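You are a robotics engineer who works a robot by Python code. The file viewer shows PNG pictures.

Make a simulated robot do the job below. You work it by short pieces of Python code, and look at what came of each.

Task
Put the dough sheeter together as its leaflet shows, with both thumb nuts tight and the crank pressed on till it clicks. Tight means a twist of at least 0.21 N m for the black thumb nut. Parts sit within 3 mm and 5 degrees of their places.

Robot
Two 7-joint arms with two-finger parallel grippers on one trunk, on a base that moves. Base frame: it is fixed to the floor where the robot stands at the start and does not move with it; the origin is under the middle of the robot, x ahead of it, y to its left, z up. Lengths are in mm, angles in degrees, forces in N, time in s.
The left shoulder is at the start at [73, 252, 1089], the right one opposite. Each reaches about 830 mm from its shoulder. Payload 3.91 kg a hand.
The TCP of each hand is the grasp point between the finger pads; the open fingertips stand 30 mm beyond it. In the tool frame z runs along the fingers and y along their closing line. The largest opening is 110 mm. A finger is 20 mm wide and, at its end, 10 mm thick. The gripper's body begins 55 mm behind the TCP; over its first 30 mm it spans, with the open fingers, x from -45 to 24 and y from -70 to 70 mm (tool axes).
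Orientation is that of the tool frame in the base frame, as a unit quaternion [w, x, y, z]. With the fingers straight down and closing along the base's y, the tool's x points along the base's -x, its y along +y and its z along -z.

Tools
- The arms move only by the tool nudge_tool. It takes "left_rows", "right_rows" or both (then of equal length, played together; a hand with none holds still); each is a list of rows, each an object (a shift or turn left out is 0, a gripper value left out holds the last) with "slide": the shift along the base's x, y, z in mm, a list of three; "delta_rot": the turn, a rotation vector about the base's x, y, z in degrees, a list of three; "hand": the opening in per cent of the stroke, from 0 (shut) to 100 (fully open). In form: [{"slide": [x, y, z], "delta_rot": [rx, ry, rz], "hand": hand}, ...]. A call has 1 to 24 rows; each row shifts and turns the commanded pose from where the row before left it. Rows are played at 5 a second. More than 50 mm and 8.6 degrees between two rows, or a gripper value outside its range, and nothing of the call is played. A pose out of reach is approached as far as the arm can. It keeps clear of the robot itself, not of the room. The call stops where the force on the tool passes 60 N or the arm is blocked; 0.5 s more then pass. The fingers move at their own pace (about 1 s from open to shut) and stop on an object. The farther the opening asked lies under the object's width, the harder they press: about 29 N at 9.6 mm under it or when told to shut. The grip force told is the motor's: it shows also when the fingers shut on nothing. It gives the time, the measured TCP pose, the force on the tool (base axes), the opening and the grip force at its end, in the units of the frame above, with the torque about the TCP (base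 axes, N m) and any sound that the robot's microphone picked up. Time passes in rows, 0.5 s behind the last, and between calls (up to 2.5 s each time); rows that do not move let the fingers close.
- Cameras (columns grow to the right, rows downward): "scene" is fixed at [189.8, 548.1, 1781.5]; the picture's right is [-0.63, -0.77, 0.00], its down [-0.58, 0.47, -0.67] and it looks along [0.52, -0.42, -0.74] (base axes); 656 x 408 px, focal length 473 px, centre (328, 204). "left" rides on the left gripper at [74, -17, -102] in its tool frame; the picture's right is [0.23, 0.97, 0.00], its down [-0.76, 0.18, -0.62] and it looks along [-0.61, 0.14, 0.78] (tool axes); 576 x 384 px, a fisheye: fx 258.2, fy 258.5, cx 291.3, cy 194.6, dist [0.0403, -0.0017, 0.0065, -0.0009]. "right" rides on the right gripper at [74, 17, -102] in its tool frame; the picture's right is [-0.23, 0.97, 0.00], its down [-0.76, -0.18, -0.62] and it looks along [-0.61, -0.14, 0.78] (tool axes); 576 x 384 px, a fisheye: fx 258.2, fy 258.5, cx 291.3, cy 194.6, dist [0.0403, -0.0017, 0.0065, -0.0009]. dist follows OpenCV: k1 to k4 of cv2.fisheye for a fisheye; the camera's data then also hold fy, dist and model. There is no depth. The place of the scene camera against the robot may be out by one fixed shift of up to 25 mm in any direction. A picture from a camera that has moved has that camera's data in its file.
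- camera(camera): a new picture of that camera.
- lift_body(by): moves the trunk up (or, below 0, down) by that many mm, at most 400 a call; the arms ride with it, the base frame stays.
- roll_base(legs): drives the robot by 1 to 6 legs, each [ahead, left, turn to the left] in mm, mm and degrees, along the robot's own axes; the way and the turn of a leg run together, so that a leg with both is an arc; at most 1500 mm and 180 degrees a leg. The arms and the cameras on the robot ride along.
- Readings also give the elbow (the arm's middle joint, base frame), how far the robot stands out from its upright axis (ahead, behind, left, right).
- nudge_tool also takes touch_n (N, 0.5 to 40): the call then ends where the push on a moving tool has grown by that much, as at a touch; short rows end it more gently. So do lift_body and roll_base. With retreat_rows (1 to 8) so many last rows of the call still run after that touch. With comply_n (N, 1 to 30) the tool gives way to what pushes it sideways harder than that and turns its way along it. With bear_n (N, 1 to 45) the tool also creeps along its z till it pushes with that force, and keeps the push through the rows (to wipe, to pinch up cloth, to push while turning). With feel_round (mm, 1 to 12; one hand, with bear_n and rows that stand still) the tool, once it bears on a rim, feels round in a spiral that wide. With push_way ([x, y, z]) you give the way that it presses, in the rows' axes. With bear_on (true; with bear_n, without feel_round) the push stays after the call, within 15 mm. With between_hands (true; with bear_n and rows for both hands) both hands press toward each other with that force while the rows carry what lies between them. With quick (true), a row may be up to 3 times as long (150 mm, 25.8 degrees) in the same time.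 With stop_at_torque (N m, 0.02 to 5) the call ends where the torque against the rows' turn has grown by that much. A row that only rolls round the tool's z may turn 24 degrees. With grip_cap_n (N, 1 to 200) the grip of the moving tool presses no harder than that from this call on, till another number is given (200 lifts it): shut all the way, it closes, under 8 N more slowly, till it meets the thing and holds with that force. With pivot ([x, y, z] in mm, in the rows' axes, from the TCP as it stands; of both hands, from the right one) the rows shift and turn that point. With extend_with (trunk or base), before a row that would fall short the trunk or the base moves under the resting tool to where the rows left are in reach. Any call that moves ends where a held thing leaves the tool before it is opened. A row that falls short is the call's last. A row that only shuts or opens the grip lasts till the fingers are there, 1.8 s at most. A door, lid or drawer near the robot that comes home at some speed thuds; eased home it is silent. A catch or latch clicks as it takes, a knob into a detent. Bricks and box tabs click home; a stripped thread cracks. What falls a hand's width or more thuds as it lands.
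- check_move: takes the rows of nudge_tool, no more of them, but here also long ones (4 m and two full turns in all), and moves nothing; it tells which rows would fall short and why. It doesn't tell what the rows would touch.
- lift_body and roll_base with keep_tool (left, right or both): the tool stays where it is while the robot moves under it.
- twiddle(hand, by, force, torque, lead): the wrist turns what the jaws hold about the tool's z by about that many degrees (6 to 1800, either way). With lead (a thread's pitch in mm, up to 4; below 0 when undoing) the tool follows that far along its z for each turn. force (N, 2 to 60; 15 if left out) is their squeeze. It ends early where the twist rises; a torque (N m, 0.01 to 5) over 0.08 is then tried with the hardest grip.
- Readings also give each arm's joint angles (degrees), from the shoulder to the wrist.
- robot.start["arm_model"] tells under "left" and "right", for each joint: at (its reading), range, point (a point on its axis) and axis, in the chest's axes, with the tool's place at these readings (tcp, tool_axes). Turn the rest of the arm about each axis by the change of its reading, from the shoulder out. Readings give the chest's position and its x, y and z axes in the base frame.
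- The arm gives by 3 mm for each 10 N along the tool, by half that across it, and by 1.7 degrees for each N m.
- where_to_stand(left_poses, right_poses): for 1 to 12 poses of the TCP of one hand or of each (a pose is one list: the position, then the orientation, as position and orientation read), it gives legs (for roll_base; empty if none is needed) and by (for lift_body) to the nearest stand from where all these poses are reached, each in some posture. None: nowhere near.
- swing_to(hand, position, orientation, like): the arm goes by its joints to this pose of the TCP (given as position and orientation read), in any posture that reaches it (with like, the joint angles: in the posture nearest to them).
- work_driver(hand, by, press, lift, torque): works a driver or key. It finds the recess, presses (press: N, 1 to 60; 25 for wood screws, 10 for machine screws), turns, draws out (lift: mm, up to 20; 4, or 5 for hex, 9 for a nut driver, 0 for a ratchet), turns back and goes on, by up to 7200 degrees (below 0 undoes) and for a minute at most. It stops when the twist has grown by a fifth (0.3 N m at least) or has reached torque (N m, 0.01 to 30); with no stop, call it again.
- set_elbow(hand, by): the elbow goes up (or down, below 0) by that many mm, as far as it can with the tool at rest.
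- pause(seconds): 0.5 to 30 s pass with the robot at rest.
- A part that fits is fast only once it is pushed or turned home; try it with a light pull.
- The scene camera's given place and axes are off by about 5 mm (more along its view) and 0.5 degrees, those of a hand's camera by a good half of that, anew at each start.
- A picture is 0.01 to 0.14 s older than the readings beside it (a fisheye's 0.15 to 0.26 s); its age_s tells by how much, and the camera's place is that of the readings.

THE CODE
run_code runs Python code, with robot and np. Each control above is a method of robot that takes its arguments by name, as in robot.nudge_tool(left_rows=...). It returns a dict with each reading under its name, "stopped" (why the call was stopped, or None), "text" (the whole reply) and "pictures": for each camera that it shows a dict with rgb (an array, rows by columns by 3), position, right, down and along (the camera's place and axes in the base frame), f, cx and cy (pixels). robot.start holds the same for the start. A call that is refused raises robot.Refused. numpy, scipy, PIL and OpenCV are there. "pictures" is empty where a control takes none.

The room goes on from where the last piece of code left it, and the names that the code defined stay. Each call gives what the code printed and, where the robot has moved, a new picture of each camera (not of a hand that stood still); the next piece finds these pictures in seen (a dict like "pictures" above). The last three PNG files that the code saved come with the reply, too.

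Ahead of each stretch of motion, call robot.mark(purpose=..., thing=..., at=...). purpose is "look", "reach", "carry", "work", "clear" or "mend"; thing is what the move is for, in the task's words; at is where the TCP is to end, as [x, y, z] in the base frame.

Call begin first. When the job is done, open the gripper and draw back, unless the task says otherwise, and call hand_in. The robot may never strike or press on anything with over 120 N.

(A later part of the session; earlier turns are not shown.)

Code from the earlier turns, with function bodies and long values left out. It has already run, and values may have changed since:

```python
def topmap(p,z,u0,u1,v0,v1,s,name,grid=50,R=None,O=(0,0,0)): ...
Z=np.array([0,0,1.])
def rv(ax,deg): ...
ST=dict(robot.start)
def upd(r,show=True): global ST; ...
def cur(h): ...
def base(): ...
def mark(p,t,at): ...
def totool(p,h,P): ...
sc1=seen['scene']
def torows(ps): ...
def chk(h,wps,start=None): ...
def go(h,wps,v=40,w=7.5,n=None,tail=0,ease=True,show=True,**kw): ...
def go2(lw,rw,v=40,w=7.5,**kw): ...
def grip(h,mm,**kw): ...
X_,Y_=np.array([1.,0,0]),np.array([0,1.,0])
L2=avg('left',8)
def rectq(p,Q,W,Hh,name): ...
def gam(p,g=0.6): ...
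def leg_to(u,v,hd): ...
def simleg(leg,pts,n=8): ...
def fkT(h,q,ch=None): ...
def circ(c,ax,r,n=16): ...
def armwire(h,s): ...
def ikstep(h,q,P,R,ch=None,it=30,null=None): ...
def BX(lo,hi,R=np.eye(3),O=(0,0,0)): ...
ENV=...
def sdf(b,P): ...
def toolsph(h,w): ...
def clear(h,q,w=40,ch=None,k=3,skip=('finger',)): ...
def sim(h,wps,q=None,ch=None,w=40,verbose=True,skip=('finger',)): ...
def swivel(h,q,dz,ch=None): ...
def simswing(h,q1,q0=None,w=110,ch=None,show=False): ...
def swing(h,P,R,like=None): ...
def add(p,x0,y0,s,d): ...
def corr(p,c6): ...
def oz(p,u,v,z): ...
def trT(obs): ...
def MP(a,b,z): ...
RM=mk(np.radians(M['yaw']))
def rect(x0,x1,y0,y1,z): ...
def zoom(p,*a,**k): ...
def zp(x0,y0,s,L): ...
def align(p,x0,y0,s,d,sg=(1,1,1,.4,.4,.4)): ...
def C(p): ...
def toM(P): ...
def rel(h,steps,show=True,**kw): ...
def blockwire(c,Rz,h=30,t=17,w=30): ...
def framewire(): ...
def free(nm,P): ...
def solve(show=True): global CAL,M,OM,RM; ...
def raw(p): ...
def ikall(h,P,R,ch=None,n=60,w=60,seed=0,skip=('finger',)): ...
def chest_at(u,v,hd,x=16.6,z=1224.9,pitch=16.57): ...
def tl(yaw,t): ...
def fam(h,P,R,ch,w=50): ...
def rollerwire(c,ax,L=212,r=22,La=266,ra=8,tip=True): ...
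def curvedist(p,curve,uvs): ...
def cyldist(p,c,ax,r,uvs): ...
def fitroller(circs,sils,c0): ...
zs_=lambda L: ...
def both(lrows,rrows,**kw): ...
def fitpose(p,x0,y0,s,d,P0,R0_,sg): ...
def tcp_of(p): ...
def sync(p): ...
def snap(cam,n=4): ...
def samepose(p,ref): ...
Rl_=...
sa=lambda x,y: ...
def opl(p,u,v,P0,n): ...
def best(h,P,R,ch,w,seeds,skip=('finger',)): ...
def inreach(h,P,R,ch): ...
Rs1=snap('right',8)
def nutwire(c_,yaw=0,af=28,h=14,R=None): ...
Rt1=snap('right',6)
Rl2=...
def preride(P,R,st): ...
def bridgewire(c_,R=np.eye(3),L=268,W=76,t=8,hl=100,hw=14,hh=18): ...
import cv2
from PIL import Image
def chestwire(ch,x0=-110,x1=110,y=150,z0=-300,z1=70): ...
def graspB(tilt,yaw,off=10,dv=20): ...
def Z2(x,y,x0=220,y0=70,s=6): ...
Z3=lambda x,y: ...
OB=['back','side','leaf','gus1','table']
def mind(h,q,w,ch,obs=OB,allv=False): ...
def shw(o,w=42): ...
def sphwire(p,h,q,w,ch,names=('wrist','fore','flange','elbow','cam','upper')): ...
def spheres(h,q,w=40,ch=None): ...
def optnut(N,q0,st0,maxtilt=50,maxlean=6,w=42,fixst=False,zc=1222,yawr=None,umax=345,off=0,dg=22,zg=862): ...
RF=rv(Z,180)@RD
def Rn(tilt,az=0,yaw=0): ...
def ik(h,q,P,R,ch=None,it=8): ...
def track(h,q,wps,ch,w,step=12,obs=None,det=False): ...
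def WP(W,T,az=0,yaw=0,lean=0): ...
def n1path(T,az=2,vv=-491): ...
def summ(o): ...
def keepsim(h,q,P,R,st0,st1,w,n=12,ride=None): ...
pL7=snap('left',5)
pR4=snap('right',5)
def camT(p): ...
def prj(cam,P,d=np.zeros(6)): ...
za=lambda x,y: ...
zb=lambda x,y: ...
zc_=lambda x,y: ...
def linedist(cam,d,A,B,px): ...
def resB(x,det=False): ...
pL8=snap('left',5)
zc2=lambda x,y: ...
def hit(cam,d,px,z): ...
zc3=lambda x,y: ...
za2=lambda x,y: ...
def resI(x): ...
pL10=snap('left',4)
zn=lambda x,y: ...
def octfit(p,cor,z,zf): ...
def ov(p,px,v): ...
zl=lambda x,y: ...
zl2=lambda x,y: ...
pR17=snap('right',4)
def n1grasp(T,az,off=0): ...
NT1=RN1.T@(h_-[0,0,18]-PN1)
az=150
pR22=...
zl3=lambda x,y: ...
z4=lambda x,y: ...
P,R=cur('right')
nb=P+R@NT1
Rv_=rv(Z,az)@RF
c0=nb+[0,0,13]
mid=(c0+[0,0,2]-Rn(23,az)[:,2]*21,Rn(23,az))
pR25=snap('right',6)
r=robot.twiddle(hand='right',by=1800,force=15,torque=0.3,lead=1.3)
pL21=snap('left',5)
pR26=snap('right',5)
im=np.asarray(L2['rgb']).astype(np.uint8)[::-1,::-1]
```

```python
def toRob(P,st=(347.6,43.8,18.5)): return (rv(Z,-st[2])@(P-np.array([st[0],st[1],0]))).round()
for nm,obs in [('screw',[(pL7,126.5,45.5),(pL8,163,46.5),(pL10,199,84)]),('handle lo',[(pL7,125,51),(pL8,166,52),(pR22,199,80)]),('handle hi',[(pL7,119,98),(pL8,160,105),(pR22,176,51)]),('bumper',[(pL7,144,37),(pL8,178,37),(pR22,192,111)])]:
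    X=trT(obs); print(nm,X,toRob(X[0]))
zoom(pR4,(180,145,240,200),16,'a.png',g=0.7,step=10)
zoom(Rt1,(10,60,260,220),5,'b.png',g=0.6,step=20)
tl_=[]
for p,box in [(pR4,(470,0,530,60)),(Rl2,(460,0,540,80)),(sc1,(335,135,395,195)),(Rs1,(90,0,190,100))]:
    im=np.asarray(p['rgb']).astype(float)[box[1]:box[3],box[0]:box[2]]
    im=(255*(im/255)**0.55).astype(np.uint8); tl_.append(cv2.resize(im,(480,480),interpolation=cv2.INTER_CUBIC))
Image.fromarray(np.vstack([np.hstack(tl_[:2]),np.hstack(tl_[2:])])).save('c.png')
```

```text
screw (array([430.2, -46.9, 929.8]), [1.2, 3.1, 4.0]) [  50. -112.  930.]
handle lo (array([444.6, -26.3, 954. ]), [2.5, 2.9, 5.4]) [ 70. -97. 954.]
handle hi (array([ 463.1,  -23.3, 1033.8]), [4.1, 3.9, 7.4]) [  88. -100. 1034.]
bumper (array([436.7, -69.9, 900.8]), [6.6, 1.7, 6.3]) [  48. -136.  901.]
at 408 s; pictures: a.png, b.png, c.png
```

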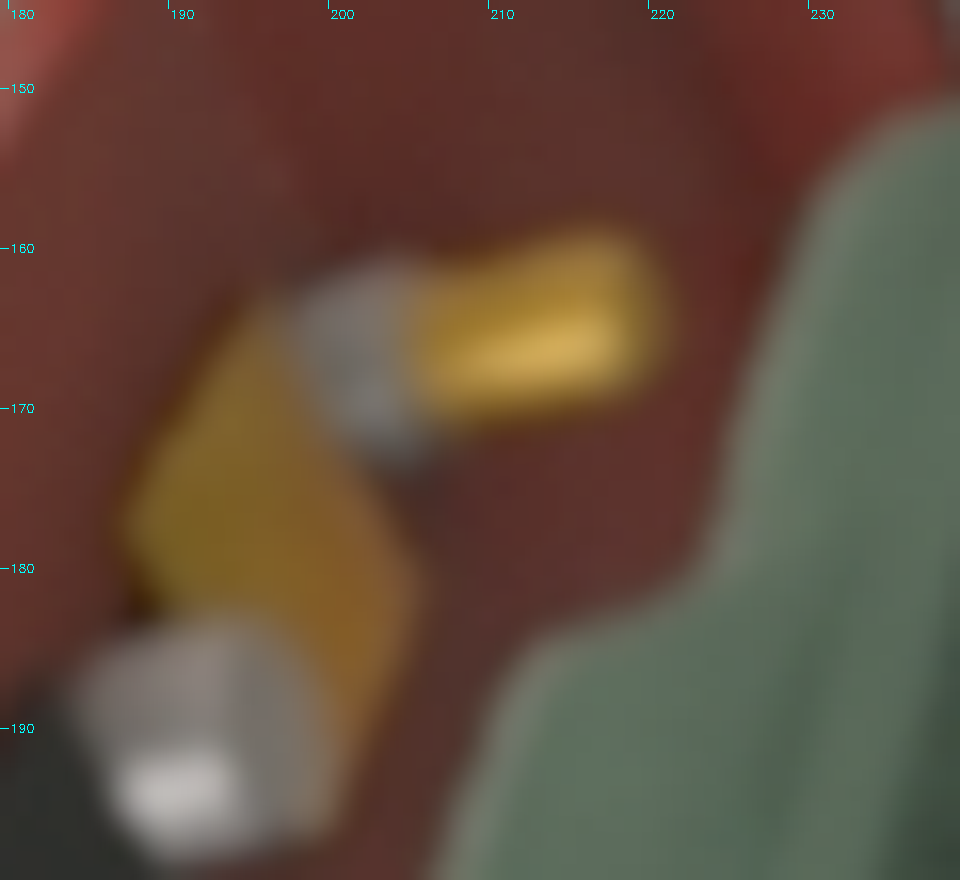

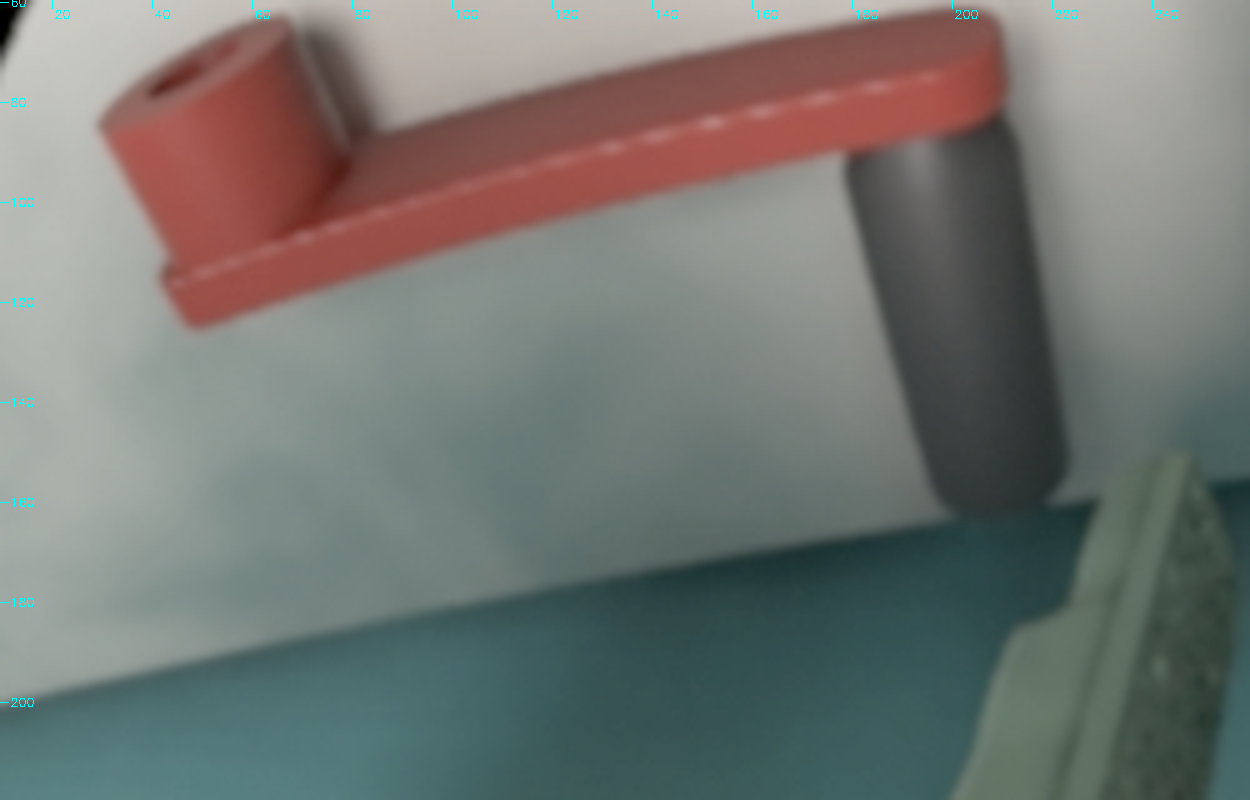

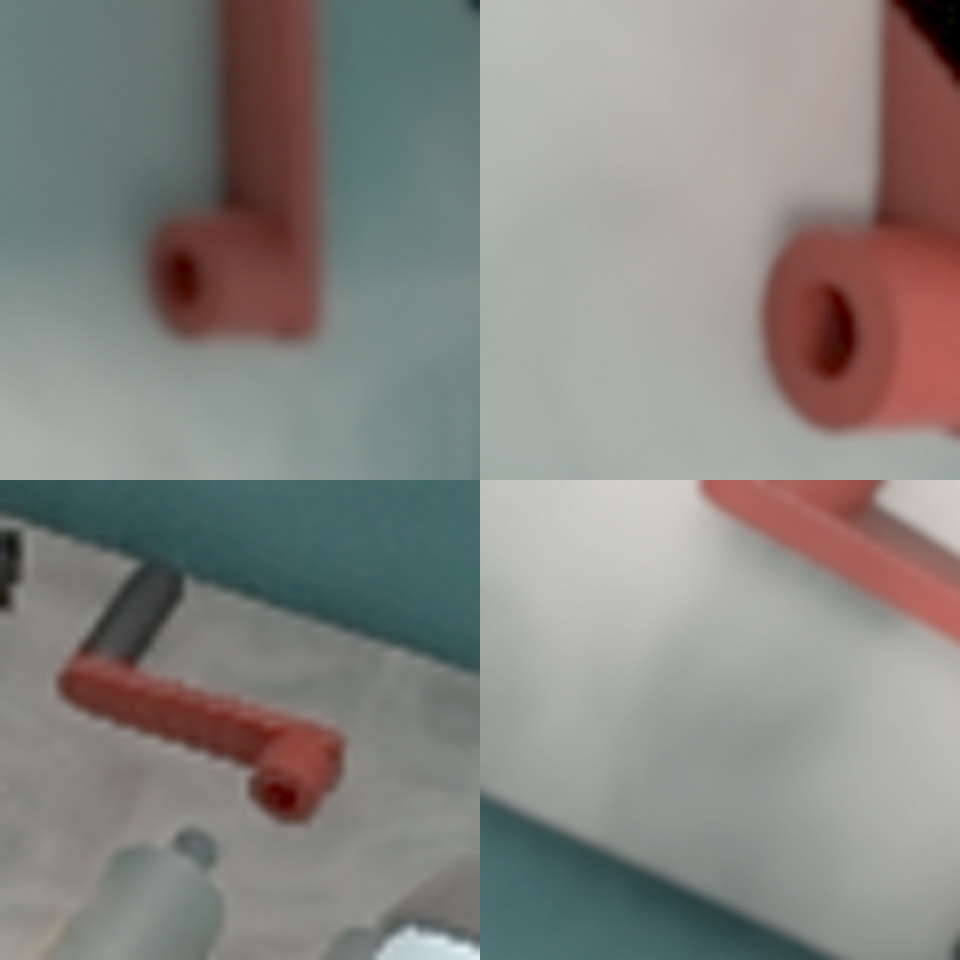

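```python
ENV['nutR']=(MP(25.8,-117,1065),RM,np.array([16,16,9.]))
OBM=OB+['bridge','handle','cheekR','armR','lowR','nutR']
P,R=cur('right'); qr=np.array(ST['right_joint angles'])
q0=ik('right',qr,P+[0,0,35],R,None,30); print(q0.round(),fkT('right',q0)[0]-P)
for z in (863,872): print([oz(Rt1,*zp(10,60,5,[p])[0],z).round(1) for p in [(193,70),(178,283),(200,327),(935,76),(925,138),(990,505)]])
HUB=np.array([708,-481,863.5])
def crankposes(T,d,yawf):
    Rg=Rn(T,0,yawf); low=min([Rg@np.array([s,0,30.]) for s in (10,-10)],key=lambda x:x[2])
    G=np.array([HUB[0]+d,HUB[1],853.])-low
    Q=rv(Y_,90); Rf=RM@Q@Rg; F=MP(0,-157,964.5)+RM@Q@(G-HUB)
    return G,Rg,F,Rf
for st in [(275,135,0),(270,110,-5),(290,130,-8),(260,100,0)]:
  ch=chest_at(*st,z=1222); print(st)
  Rb_=Rn(0,0,180)
  wb=[(np.array([560,-250,1050.]),Rb_),(np.array([536,-436,930.]),Rb_),(np.array([536,-436,894.]),Rb_),(np.array([536,-400,960.]),Rb_),(np.array([525,-250,1030.]),Rb_),(MP(-100,-98,1030),Rb_),(MP(-75,-98,1025),Rb_),(MP(-75,-98,1014),Rb_),(MP(-78,-110,1060),Rb_)]
  q,o=track('right',q0,wb,ch,36,obs=OBM,det=True)
  for yawf in (0,180):
    G,Rg,F,Rf=crankposes(33,27,yawf)
    wc=[(np.array([640,-330,1020.]),Rn(10,0,90 if yawf==0 else 180)),(G-Rg[:,2]*30+[0,0,15],Rg),(G,Rg),(G+[0,20,70],Rg),(np.array([690,-300,1000.]),Rn(-5,0,yawf)),(F+[0,-60,0],Rf),(F,Rf)]
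    q2,o=track('right',q,wc,ch,30,obs=OBM); print(' crank',yawf)
    for x in o: print('    ',x)
```

```text
oat64(11.5), 'side', 'fore'), 25, np.float64(0.1), array([ 109.,   76., -124.,   86.,  -92.,   25., -172.]), array([ 360., -469., 1204.]))
     ((np.float64(14.9), 'side', 'fore'), 27, np.float64(0.1), array([ 118.,   81., -121.,   95.,  -98.,   38., -167.]), array([ 333., -475., 1216.]))
     ((np.float64(24.9), 'side', 'elbow'), 42, np.float64(0.0), array([ 125.,   61., -119.,  102.,  -81.,   80., -148.]), array([ 439., -437., 1261.]))
     ((np.float64(38.1), 'lowR', 'body'), 81, np.float64(0.0), array([ 104.,   21., -118.,   73.,  -45.,  106., -140.]), array([ 593., -267., 1190.]))
     ((np.float64(1.3), 'cheekR', 'finger'), 104, np.float64(0.2), array([ 103.,   14., -116.,   70.,  -42.,  104., -135.]), array([ 606., -227., 1183.]))
(290, 130, -8)
[ 560. -250. 1050.] ((np.float64(46.3), 'side', 'elbow'), 102, np.float64(0.0), array([  69.,   76.,  -44.,  136.,  -89.,  102., -132.]), array([ 337., -453., 1174.]))
[ 536. -436.  930.] ((np.float64(40.5), 'side', 'elbow'), 68, np.float64(0.0), array([  53.,   96.,  -58.,  112.,  -93.,   68., -170.]), array([ 250., -456., 1235.]))
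[ 536. -436.  894.] ((np.float64(41.8), 'side', 'elbow'), 64, np.float64(0.1), array([  51.,   93.,  -60.,  110.,  -96.,   64., -169.]), array([ 259., -457., 1220.]))
[ 536. -400.  960.] ((np.float64(42.0), 'side', 'elbow'), 66, np.float64(0.0), array([  55.,   97.,  -55.,  119.,  -93.,   73., -163.]), array([ 246., -455., 1241.]))
[ 525. -250. 1030.] ((np.float64(40.5), 'side', 'elbow'), 74, np.float64(0.0), array([  64.,   84.,  -45.,  142.,  -90.,   95., -132.]), array([ 298., -458., 1195.]))
[ 527.   23. 1030.] ((np.float64(20.0), 'armR', 'finger'), 97, np.float64(14.6), array([ 82.,  20., -69., 140., -96., 115., -75.]), array([ 572., -255., 1093.]))
[ 552.   23. 1025.] ((np.float64(15.0), 'armR', 'finger'), 114, np.float64(0.2), array([ 82.,  22., -69., 135., -99., 114., -80.]), array([ 570., -261., 1094.]))
[ 552.   23. 1014.] ((np.float64(4.0), 'armR', 'finger'), 113, np.float64(0.0), array([  81.,   22.,  -70.,  135., -101.,  113.,  -81.]), array([ 566., -263., 1088.]))
[ 549.   11. 1060.] ((np.float64(15.6), 'armR', 'finger'), 114, np.float64(0.0), array([ 87.,  23., -65., 137., -91., 115., -78.]), array([ 576., -268., 1120.]))
 crank 0
     ((np.float64(10.4), 'bridge', 'finger'), 88, np.float64(0.0), array([  67.,   78.,  -47.,  119., -100.,   88.,  -61.]), array([ 326., -454., 1175.]))
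     ((np.float64(19.9), 'side', 'fore'), 43, np.float64(0.2), array([ 52.,  79., -50.,  90., -99.,  43.,   0.]), array([ 309., -453., 1160.]))
     ((np.float64(20.4), 'side', 'fore'), 42, np.float64(0.0), array([  52.,   73.,  -51.,   83., -101.,   42.,   -2.]), array([ 330., -445., 1131.]))
     ((np.float64(24.0), 'side', 'fore'), 43, np.float64(0.2), array([  56.,   78.,  -49.,   93., -103.,   49.,    5.]), array([ 318., -453., 1159.]))
     ((np.float64(39.0), 'side', 'fore'), 54, np.float64(0.0), array([  76.,   59.,  -54.,  101., -101.,  106.,   29.]), array([ 427., -418., 1132.]))
     ((np.float64(38.1), 'lowR', 'body'), 109, np.float64(0.1), array([ 93.,  25., -99.,  75., -58., 115.,  47.]), array([ 577., -279., 1140.]))
     ((np.float64(1.4), 'cheekR', 'finger'), 113, np.float64(0.2), array([ 93.,  18., -98.,  73., -56., 113.,  52.]), array([ 593., -240., 1134.]))
 crank 180
     ((np.float64(15.5), 'bridge', 'finger'), 87, np.float64(0.0), array([  70.,   79.,  -51.,  119.,  -99.,   87., -151.]), array([ 326., -455., 1180.]))
     ((np.float64(24.8), 'side', 'fore'), 26, np.float64(4.4), array([ 134.,   77., -147.,   92.,  -90.,   26., -172.]), array([ 339., -455., 1236.]))
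     ((np.float64(8.9), 'side', 'body'), 24, np.float64(23.0), array([ 119.,   75., -135.,   86.,  -92.,   24., -172.]), array([ 354., -453., 1218.]))
     ((np.float64(13.2), 'side', 'body'), 25, np.float64(19.4), array([ 132.,   77., -138.,   93.,  -90.,   33., -172.]), array([ 341., -454., 1236.]))
     ((np.float64(38.4), 'side', 'fore'), 37, np.float64(0.0), array([ 137.,   55., -137.,  101.,  -74.,   71., -153.]), array([ 441., -410., 1303.]))
     ((np.float64(38.1), 'lowR', 'body'), 73, np.float64(0.0), array([ 111.,   17., -131.,   75.,  -38.,  100., -146.]), array([ 602., -246., 1223.]))
     ((np.float64(1.3), 'cheekR', 'finger'), 99, np.float64(0.2), array([ 110.,   11., -128.,   73.,  -35.,   99., -142.]), array([ 614., -208., 1216.]))
(260, 100, 0)
[ 560. -250. 1050.] ((np.float64(19.7), 'side', 'elbow'), 99, np.float64(0.0), array([  67.,   82.,  -43.,  139.,  -87.,   99., -126.]), array([ 359., -479., 1192.]))
[ 536. -436.  930.] ((np.float64(13.5), 'side', 'elbow'), 61, np.float64(0.0), array([  53.,  105.,  -64.,  117.,  -91.,   61., -164.]), array([ 271., -481., 1272.]))
[ 536. -436.  894.] ((np.float64(15.3), 'side', 'elbow'), 57, np.float64(0.1), array([  51.,  101.,  -67.,  115.,  -95.,   57., -163.]), array([ 283., -484., 1255.]))
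[ 536. -400.  960.] ((np.float64(15.9), 'side', 'elbow'), 58, np.float64(0.0), array([  55.,  106.,  -61.,  125.,  -91.,   66., -158.]), array([ 266., -479., 1278.]))
[ 525. -250. 1030.] ((np.float64(13.6), 'side', 'elbow'), 67, np.float64(4.7), array([  60.,   90.,  -42.,  144.,  -89.,   91., -126.]), array([ 328., -485., 1215.]))
[ 527.   23. 1030.] ((np.float64(16.7), 'side', 'elbow'), 94, np.float64(18.6), array([ 82.,  22., -67., 137., -97., 115., -71.]), array([ 590., -252., 1093.]))
[ 552.   23. 1025.] ((np.float64(15.0), 'armR', 'finger'), 114, np.float64(0.2), array([ 82.,  24., -67., 133., -99., 114., -77.]), array([ 588., -259., 1095.]))
[ 552.   23. 1014.] ((np.float64(4.0), 'armR', 'finger'), 113, np.float64(0.0), array([  81.,   24.,  -69.,  133., -101.,  113.,  -78.]), array([ 585., -262., 1089.]))
[ 549.   11. 1060.] ((np.float64(15.6), 'armR', 'finger'), 114, np.float64(0.0), array([ 86.,  25., -64., 135., -91., 115., -74.]), array([ 595., -266., 1121.]))
 crank 0
     ((np.float64(10.4), 'bridge', 'finger'), 83, np.float64(0.0), array([ 64.,  87., -48., 123., -98.,  83., -54.]), array([ 339., -483., 1204.]))
     ((np.float64(7.3), 'side', 'fore'), 34, np.float64(0.2), array([ 54.,  90., -60.,  96., -99.,  34.,  11.]), array([ 323., -485., 1204.]))
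     ((np.float64(7.6), 'side', 'fore'), 32, np.float64(0.0), array([  53.,   84.,  -61.,   90., -101.,   32.,   10.]), array([ 344., -480., 1174.]))
     ((np.float64(10.6), 'side', 'fore'), 34, np.float64(0.1), array([  57.,   89.,  -58.,   99., -102.,   41.,   15.]), array([ 329., -484., 1202.]))
     ((np.float64(15.2), 'side', 'elbow'), 46, np.float64(0.0), array([ 75.,  66., -54., 105., -98., 103.,  35.]), array([ 438., -446., 1148.]))
     ((np.float64(38.1), 'lowR', 'body'), 105, np.float64(0.1), array([ 90.,  30., -92.,  76., -59., 115.,  52.]), array([ 585., -294., 1128.]))
     ((np.float64(1.4), 'cheekR', 'finger'), 113, np.float64(0.2), array([ 90.,  23., -92.,  73., -57., 113.,  56.]), array([ 600., -252., 1122.]))
 crank 180
     ((np.float64(15.5), 'bridge', 'finger'), 82, np.float64(0.0), array([  68.,   87.,  -52.,  123.,  -98.,   82., -144.]), array([ 339., -483., 1205.]))
     ((np.float64(7.3), 'side', 'fore'), 34, np.float64(0.0), array([  57.,   90.,  -63.,   96.,  -99.,   34., -169.]), array([ 323., -485., 1204.]))
     ((np.float64(7.7), 'side', 'fore'), 32, np.float64(0.2), array([  56.,   84.,  -65.,   90., -101.,   32., -170.]), array([ 345., -480., 1176.]))
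     ((np.float64(10.6), 'side', 'fore'), 33, np.float64(0.1), array([  60.,   89.,  -61.,   99., -102.,   41., -165.]), array([ 329., -484., 1203.]))
     ((np.float64(15.2), 'side', 'elbow'), 46, np.float64(0.0), array([  77.,   67.,  -57.,  105.,  -97.,  102., -145.]), array([ 438., -448., 1153.]))
     ((np.float64(38.1), 'lowR', 'body'), 104, np.float64(0.1), array([  90.,   30.,  -92.,   76.,  -59.,  115., -128.]), array([ 585., -294., 1128.]))
     ((np.float64(1.4), 'cheekR', 'finger'), 113, np.float64(0.2), array([  90.,   23.,  -92.,   73.,  -57.,  113., -124.]), array([ 600., -252., 1122.]))
at 408 s; pictures: none, as the robot has not moved
```

```python
print(q0.round(),(fkT('right',q0)[0]-P).round(1))
print(chk('right',[(P+[0,0,32],R)])['text'][:0])
for st in [(215,135,0),(220,140,-6)]:
  ch=chest_at(*st,z=1222); print(st, fkT('right',q0,ch)[0].round(), fkT('left',np.array(ST['left_joint angles']),ch)[0].round())
  wb=[(np.array([520,-250,1050.]),Rn(0,0,45)),(np.array([494,-436,930.]),RF),(np.array([494,-436,894.]),RF),(np.array([494,-400,960.]),RF),(np.array([490,-250,1030.]),RF),(MP(-140,-98,1036),RF),(MP(-115,-98,1034),RF),(MP(-115,-98,1014),RF),(MP(-118,-110,1060),RF)]
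  q,o=track('right',q0,wb,ch,36,obs=OBM)
  for x in o: print('    ',float(x[0][0]),x[0][1:],float(x[2]),x[3].astype(int),x[4].astype(int))
```

```text
[ 96.  32. -56. 138. -75. 115.  -3.] [ 0.  -0.1 35. ]
CHK right every row is in reach

(215, 135, 0) [ 493.   -2. 1126.] [ 563.  351. 1122.]
     49.7 ('side', 'elbow') 0.0 [ 73  89 -51 135 -87  94   1] [ 286 -449 1216]
     48.3 ('side', 'elbow') 0.0 [ 62 104 -72 111 -90  63   8] [ 219 -447 1260]
     48.6 ('side', 'fore') 0.1 [ 60 101 -75 109 -92  58   9] [ 232 -449 1247]
     50.3 ('side', 'elbow') 0.0 [ 64 106 -68 119 -90  68  15] [ 212 -445 1267]
     48.4 ('side', 'elbow') 0.0 [ 70  95 -54 140 -88  87  46] [ 256 -451 1235]
     25.0 ('armR', 'finger') 12.9 [ 81  29 -64 140 -95 115 105] [ 531 -255 1098]
     24.0 ('armR', 'finger') 0.2 [ 82  30 -64 136 -96 114 100] [ 530 -260 1101]
     4.0 ('armR', 'finger') 0.2 [  79   31  -66  136 -100  113   98] [ 523 -264 1090]
     15.6 ('armR', 'finger') 0.0 [ 85  32 -61 137 -90 115 101] [ 533 -269 1120]
(220, 140, -6) [ 482.  -26. 1126.] [ 588.  318. 1122.]
     56.7 ('side', 'elbow') 0.0 [ 76  78 -51 131 -89 100   0] [ 285 -442 1185]
     49.2 ('side', 'fore') 0.0 [ 61  95 -64 107 -93  70   8] [ 204 -447 1225]
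     49.0 ('side', 'fore') 0.1 [ 59  92 -67 105 -95  66   9] [ 214 -448 1212]
     51.0 ('side', 'elbow') 0.0 [ 63  96 -62 115 -93  75  15] [ 200 -447 1231]
     50.5 ('side', 'elbow') 0.0 [ 71  84 -52 136 -91  94  45] [ 254 -447 1197]
     25.0 ('armR', 'finger') 0.0 [ 84  25 -67 137 -95 113 100] [ 508 -261 1106]
     24.0 ('armR', 'finger') 0.1 [ 84  26 -67 132 -97 113  95] [ 508 -264 1108]
     4.0 ('armR', 'finger') 0.2 [  82   27  -69  132 -101  111   94] [ 502 -267 1097]
     15.6 ('armR', 'finger') 0.0 [ 87  27 -63 134 -92 114  96] [ 509 -271 1123]
at 408 s; pictures: scene
```

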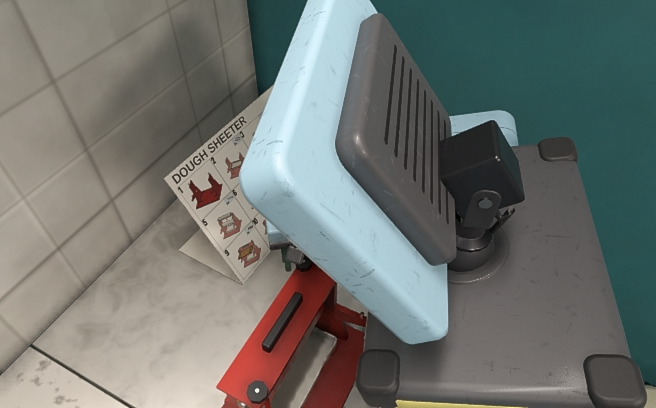

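```python
P,R=cur('right')
mark('clear','thumb nut',P+[0,0,34])
r=go('right',[(P+[0,0,34],R)],v=14)
mark('reach','feed board',np.array([494,-436,894.]))
r=robot.roll_base(legs=[leg_to(215,135,-5)]); upd(r); print(base())
wb=[(np.array([510,-250,1050.]),Rn(0,0,45),40),(np.array([494,-436,935.]),Rn(0,0,1),36)]
q,o=track('right',np.array(ST['right_joint angles']),[w_[:2] for w_ in wb],None,40,obs=OBM); print(summ(o))
if not r['stopped'] and summ(o)[0]>15:
    r=go('right',wb,v=38,w=8)
    pR27=snap('right',6); pL22=snap('left',5)
    zoom(pR27,(0,0,576,384),2,'a.png',g=0.8,step=50)
    topmap(C(pR27),861.5,440,610,-490,-190,4,'b.png',grid=20)
```

```text
t 409.4 stopped: None | right joints allow a turn about the tool's z of: [180.0, -170.0]
  r P [ 654.6    5.2 1126. ] z [-0.  0. -1.] y [ 0.8   0.61 -0.  ] F [-0.5 -1.  -0.1] T [ 0.03 -0.    0.  ] w 45.2 g 0.1 el [ 784. -253. 1200.] q [100, 35, -62, 138, -74, 110, -4]
t 411.6 stopped: None | 
  l P [ 581.5  320.9 1124.4] z [-0.3  -0.7  -0.65] y [ 0.92 -0.39  0.  ] F [ 0.3 -0.1 -0.2] T [0.02 0.   0.02] w 47.7 g 0.0 el [ 432.  679. 1189.] q [88, 71, -63, 120, 132, -76, -61]
  r P [ 479.1  -23.1 1125.5] z [ 0.  0. -1.] y [0.97 0.24 0.  ] F [-0.3  0.   0.6] T [ 0.02  0.01 -0.02] w 45.2 g 0.1 el [ 497. -312. 1203.] q [100, 35, -62, 138, -74, 110, -4]
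(array([214.22, 139.5 ]), -5.399999999999999)
(48.3, 'side', 'fore', [52, 48], 71, 0.0)
t 415.0 stopped: None | right joints allow a turn about the tool's z of: [160.0, -180.0]
  r P [ 493.2 -435.   933.9] z [-0.  0. -1.] y [ 0.02 -1.   -0.  ] F [-0.6  0.4 -0.6] T [-0.03 -0.04 -0.03] w 36.0 g 0.2 el [ 201. -447. 1223.] q [81, 94, -82, 107, -94, 72, 7]
at 415 s; pictures: scene, right, left, a.png, b.png
```

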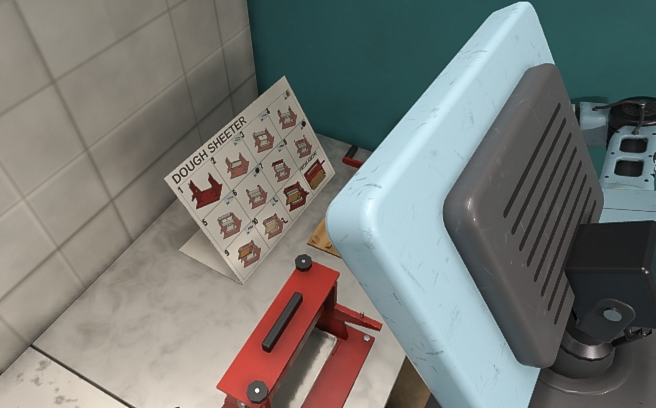

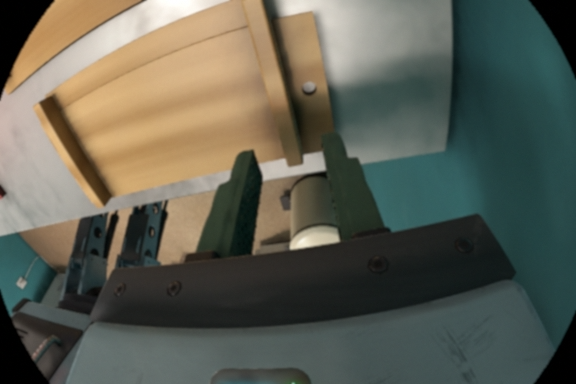

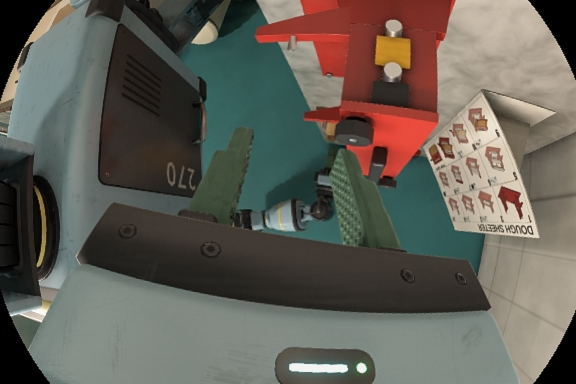

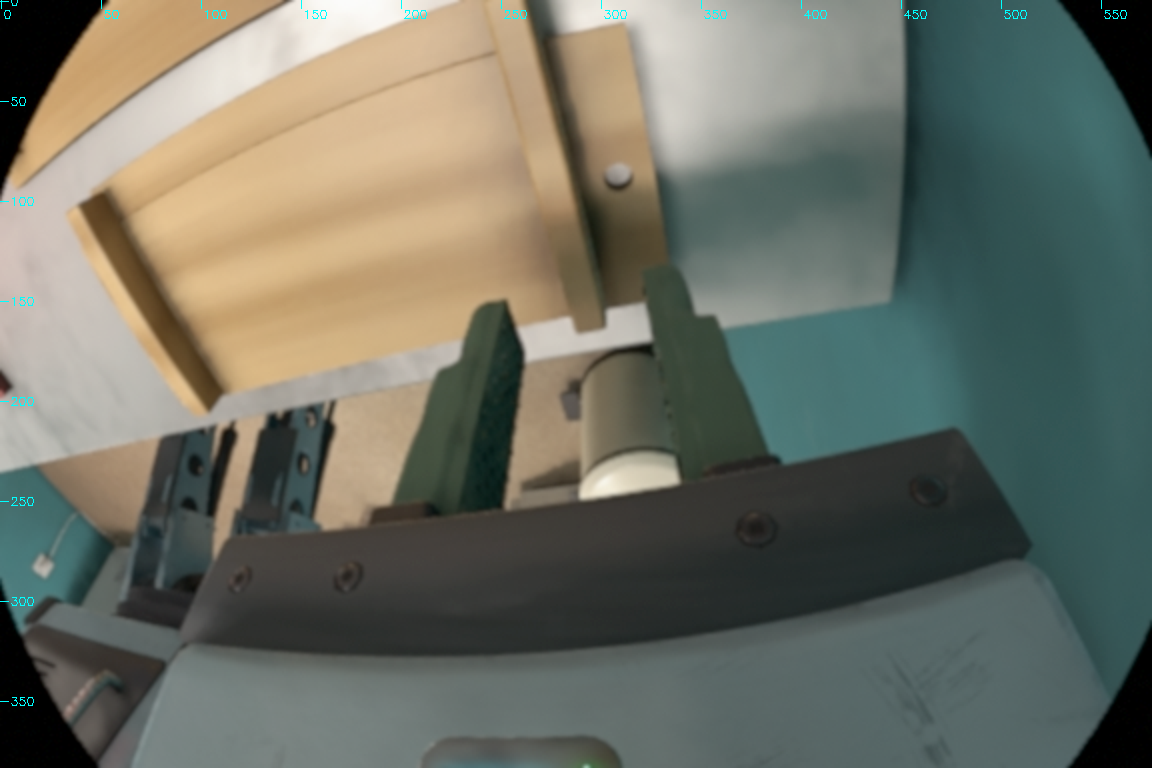

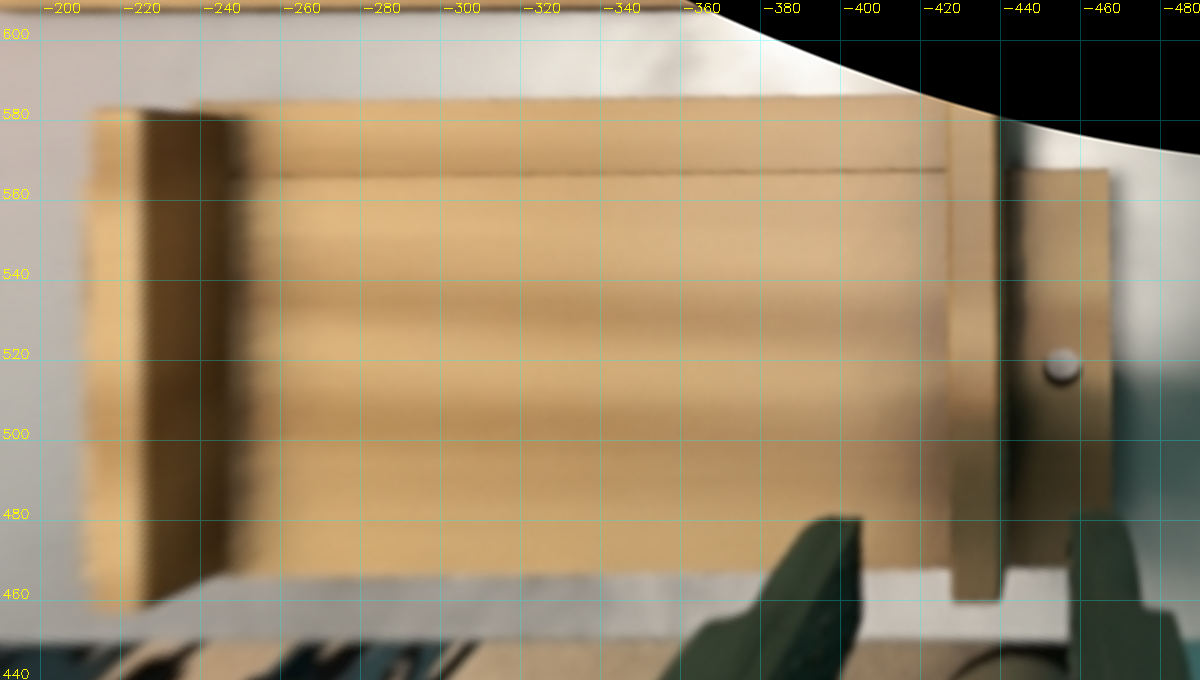

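```python
Rbd=Rn(0,0,0.7); Gb=np.array([498.3,-435.6,894.0])
mark('reach','feed board',Gb)
r=go('right',[(Gb,Rbd,30)],v=7,touch_n=5)
if r['stopped']: r=rel('right',[(0,0,0.7)])
r=grip('right',0)
pR28=snap('right',6); Pbd,Rbd=cur('right')
mark('carry','feed board',MP(-115,-98,1014))
r=go('right',[(Pbd+[0,4,20],Rbd),(Pbd+[0,35,65],Rbd)],v=14)
pR29=snap('right',6)
zoom(pR28,(0,0,576,384),2,'a.png',g=0.8,step=50);zoom(pR29,(0,0,576,384),2,'b.png',g=0.8,step=50)
```

```text
t 417.2 stopped: None | right joints allow a turn about the tool's z of: [160.0, -180.0]
  r P [ 498.6 -434.1  893.7] z [ 0.  0. -1.] y [ 0.02 -1.   -0.  ] F [0.1 0.6 0.2] T [-0.02 -0.04  0.01] w 29.9 g 0.1 el [ 216. -446. 1209.] q [77, 91, -85, 104, -96, 66, 8]
t 418.0 stopped: None | right joints allow a turn about the tool's z of: [160.0, -180.0]
  r P [ 498.5 -433.6  893.9] z [ 0.   -0.01 -1.  ] y [ 0.01 -1.    0.01] F [-0.  -0.3  0.1] T [ 0.04  0.01 -0.04] w 11.7 g 28.9 el [ 215. -452. 1208.] q [77, 91, -85, 105, -96, 66, 9]
t 419.8 stopped: None | right joints allow a turn about the tool's z of: [150.0, -180.0]
  r P [ 497.8 -400.3  958.7] z [ 0. -0. -1.] y [ 0.02 -1.    0.  ] F [ 0.   0.9 -2.8] T [-0.26  0.07  0.02] w 11.7 g 29.1 el [ 202. -449. 1222.] q [81, 94, -78, 114, -94, 77, 14]
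at 420 s; pictures: scene, right, a.png, b.png
```

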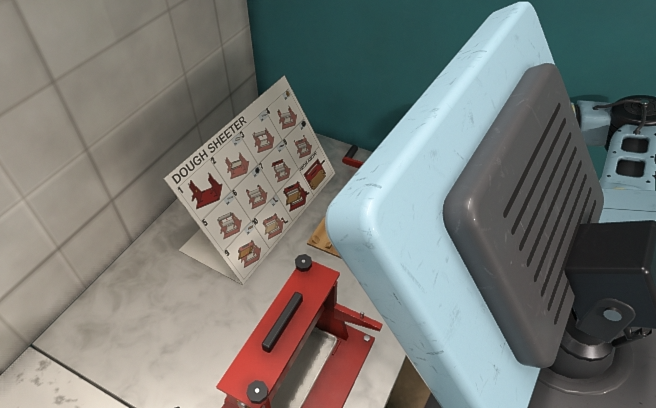

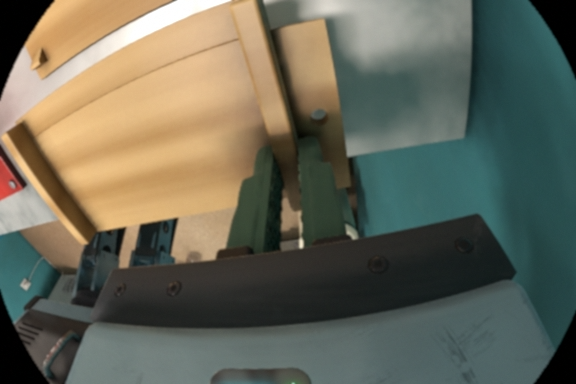

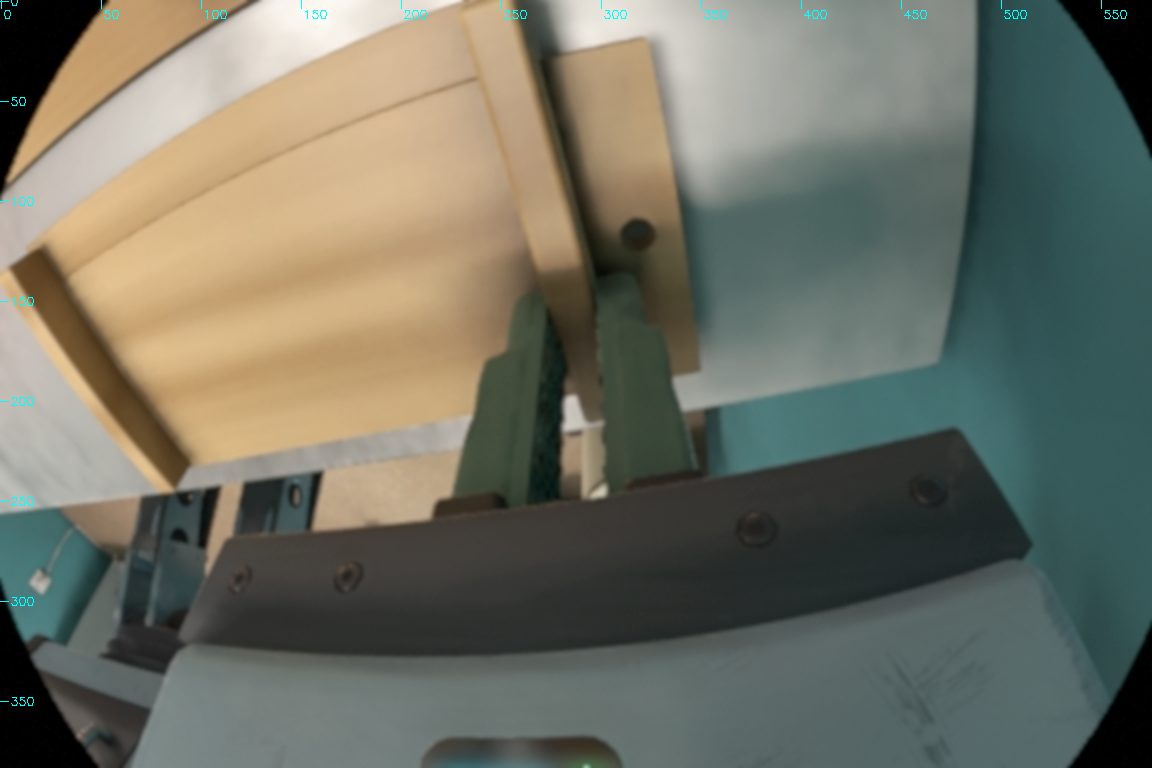

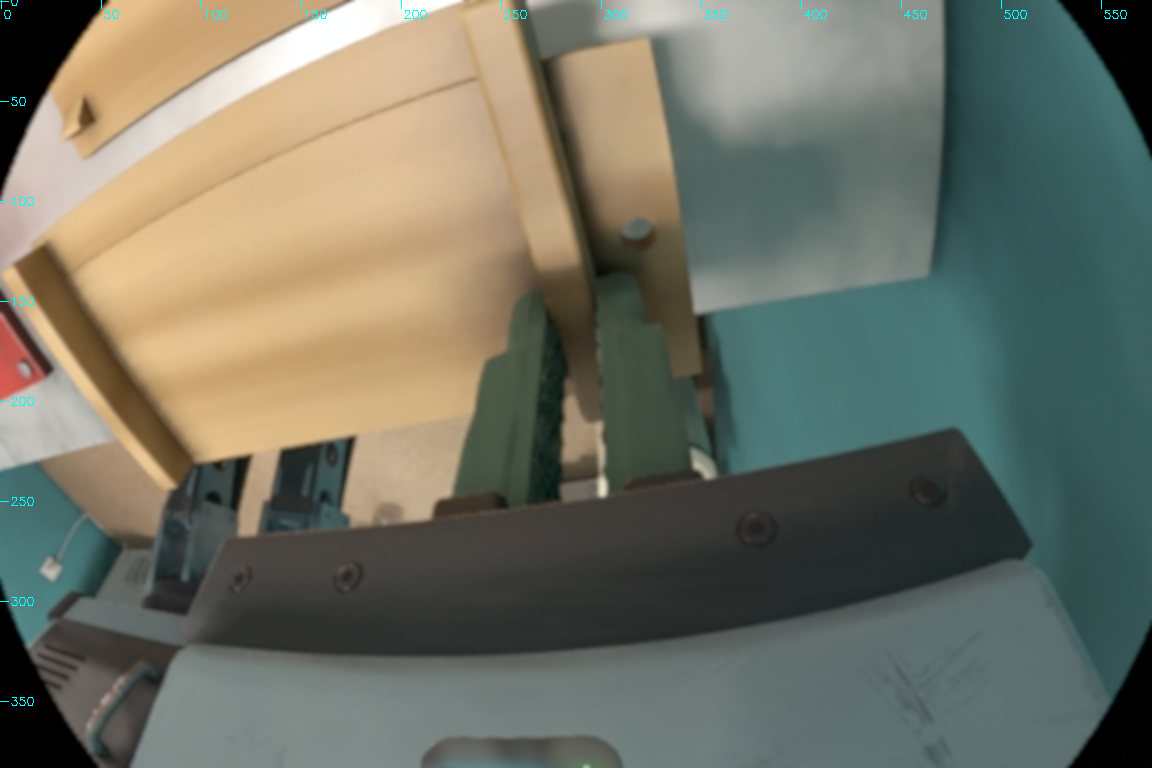

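```python
Rbm2=rv(X_,1.2)@rv(Z,0.4-0.7)@Rbd
wb=[(np.array([488,-290,1040.]),Rbm2),(np.array([486,-200,1044.]),Rbm2),(MP(-138,-98,1038),Rbm2)]
q,o=track('right',np.array(ST['right_joint angles']),wb,None,12,obs=OBM); print(summ(o),q.round())
c_=chk('right',wb+[(MP(-115,-98,1034),Rbm2),(MP(-115,-98,1012),Rbm2)])
if 'every row' in c_['text']:
    mark('carry','feed board',MP(-115,-98,1014))
    r=go('right',wb,v=27)
    pR30=snap('right',6); pL23=snap('left',6)
    zoom(pR30,(0,0,576,384),2,'a.png',g=0.8,step=50,pts=framewire());zoom(pL23,(200,0,440,200),5,'b.png',g=0.8,step=20,pts=framewire())
```

```text
(27.9, 'armR', 'finger', [49, 48, 28], 78, 0.0) [ 94.  29. -77. 136. -93. 102.  99.]
CHK right every row is in reach
t 423.8 stopped: None | right joints allow a turn about the tool's z of: [70.0, -270.0]
  r P [ 489.8   25.2 1035.9] z [ 0.    0.02 -1.  ] y [ 0.01 -1.   -0.02] F [ 0.4  0.5 -2.2] T [-0.25  0.05 -0.01] w 11.7 g 29.0 el [ 515. -285. 1176.] q [98, 30, -80, 136, -92, 98, 100]
at 424 s; pictures: scene, right, a.png, b.png
```

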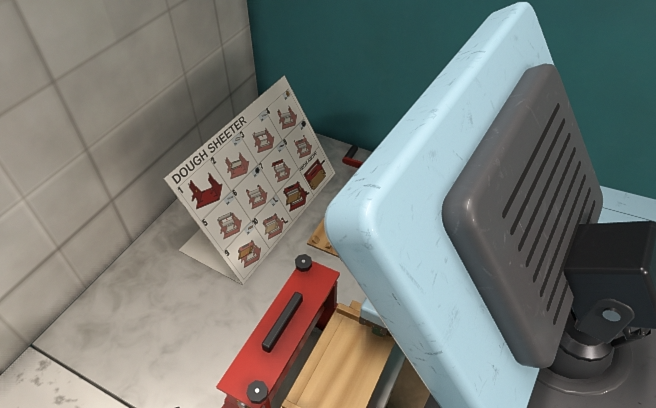

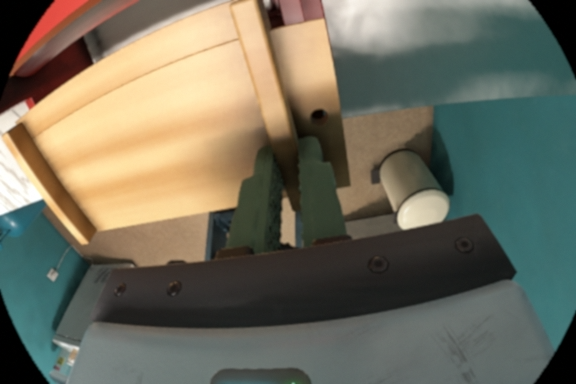

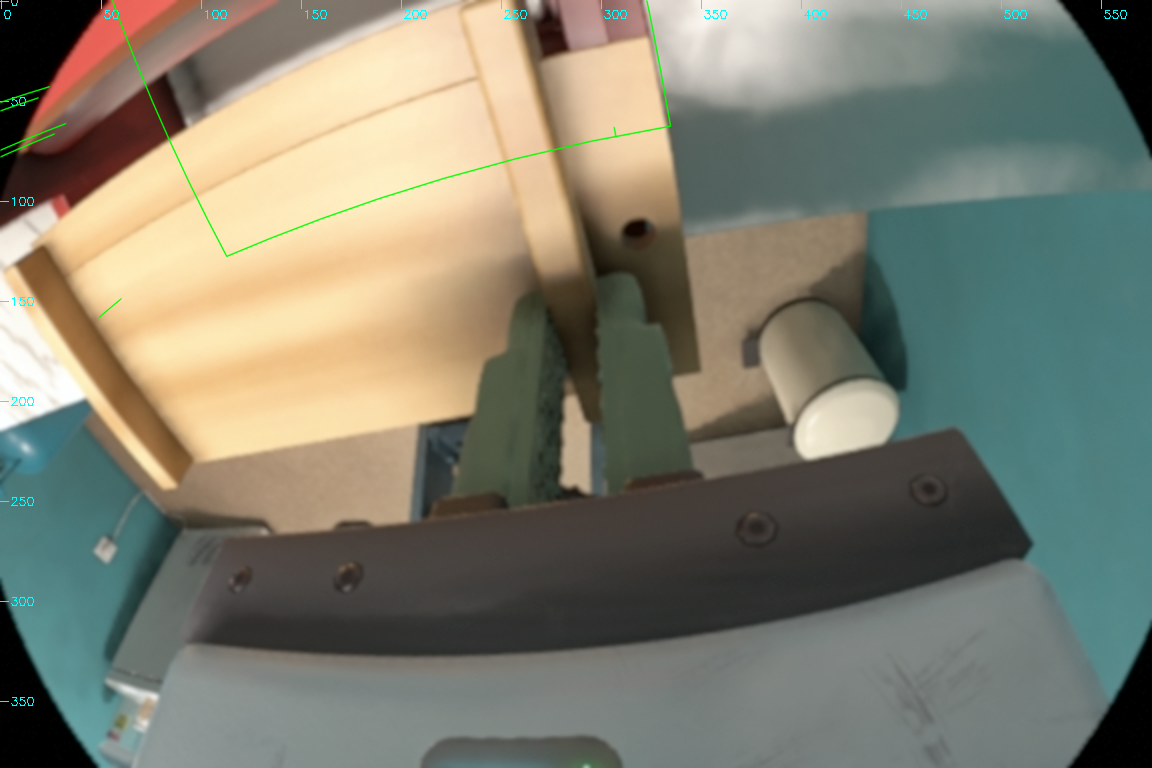

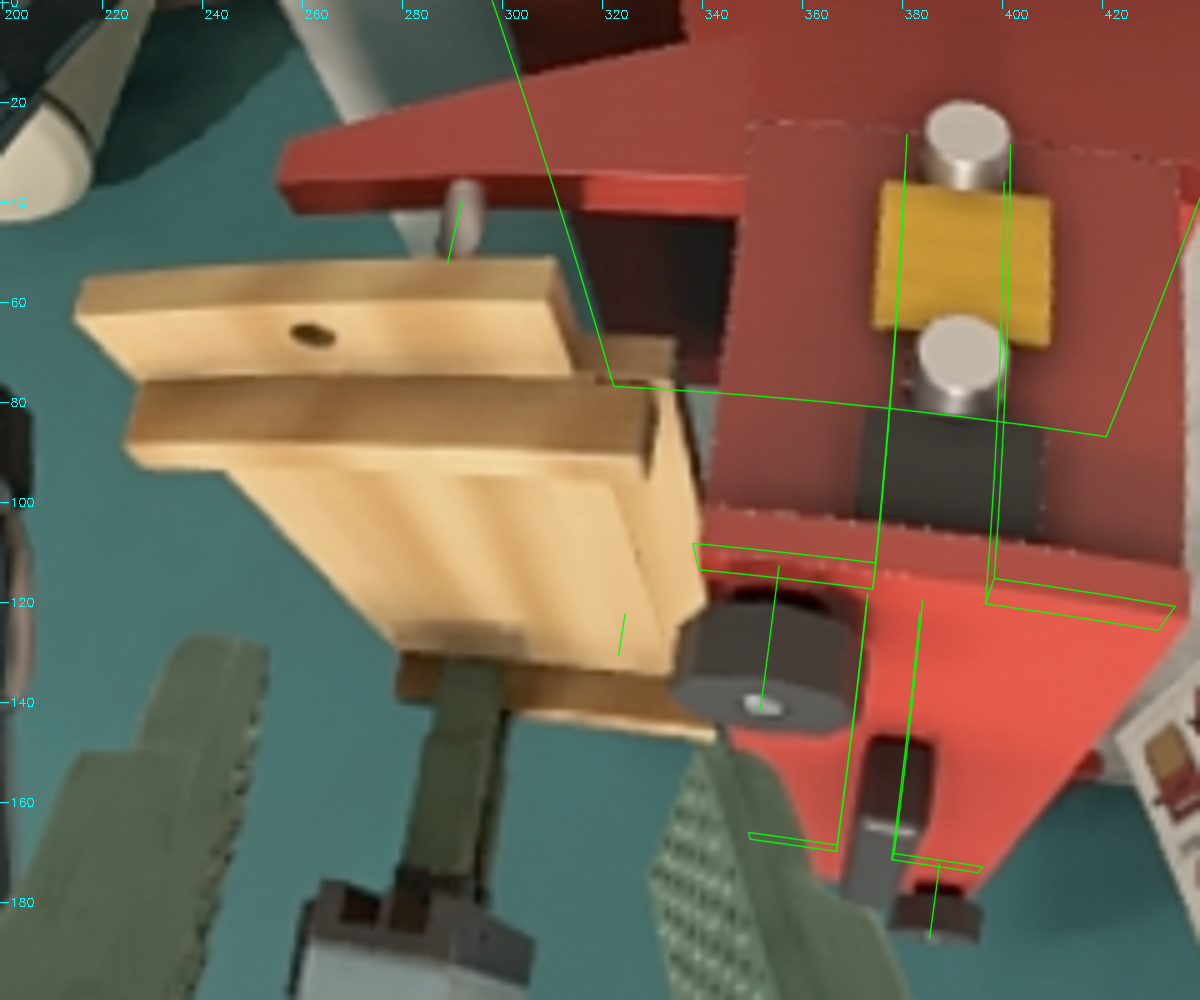

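```python
zoom(pL22,(240,0,420,150),7,'a.png',g=0.8,step=20)
zoom(pR30,(220,0,370,200),5,'b.png',g=0.9,step=20)
zoom(pR30,(0,0,160,260),4,'c.png',g=0.8,step=20)
```

```text
at 424 s; pictures: a.png, b.png, c.png
```

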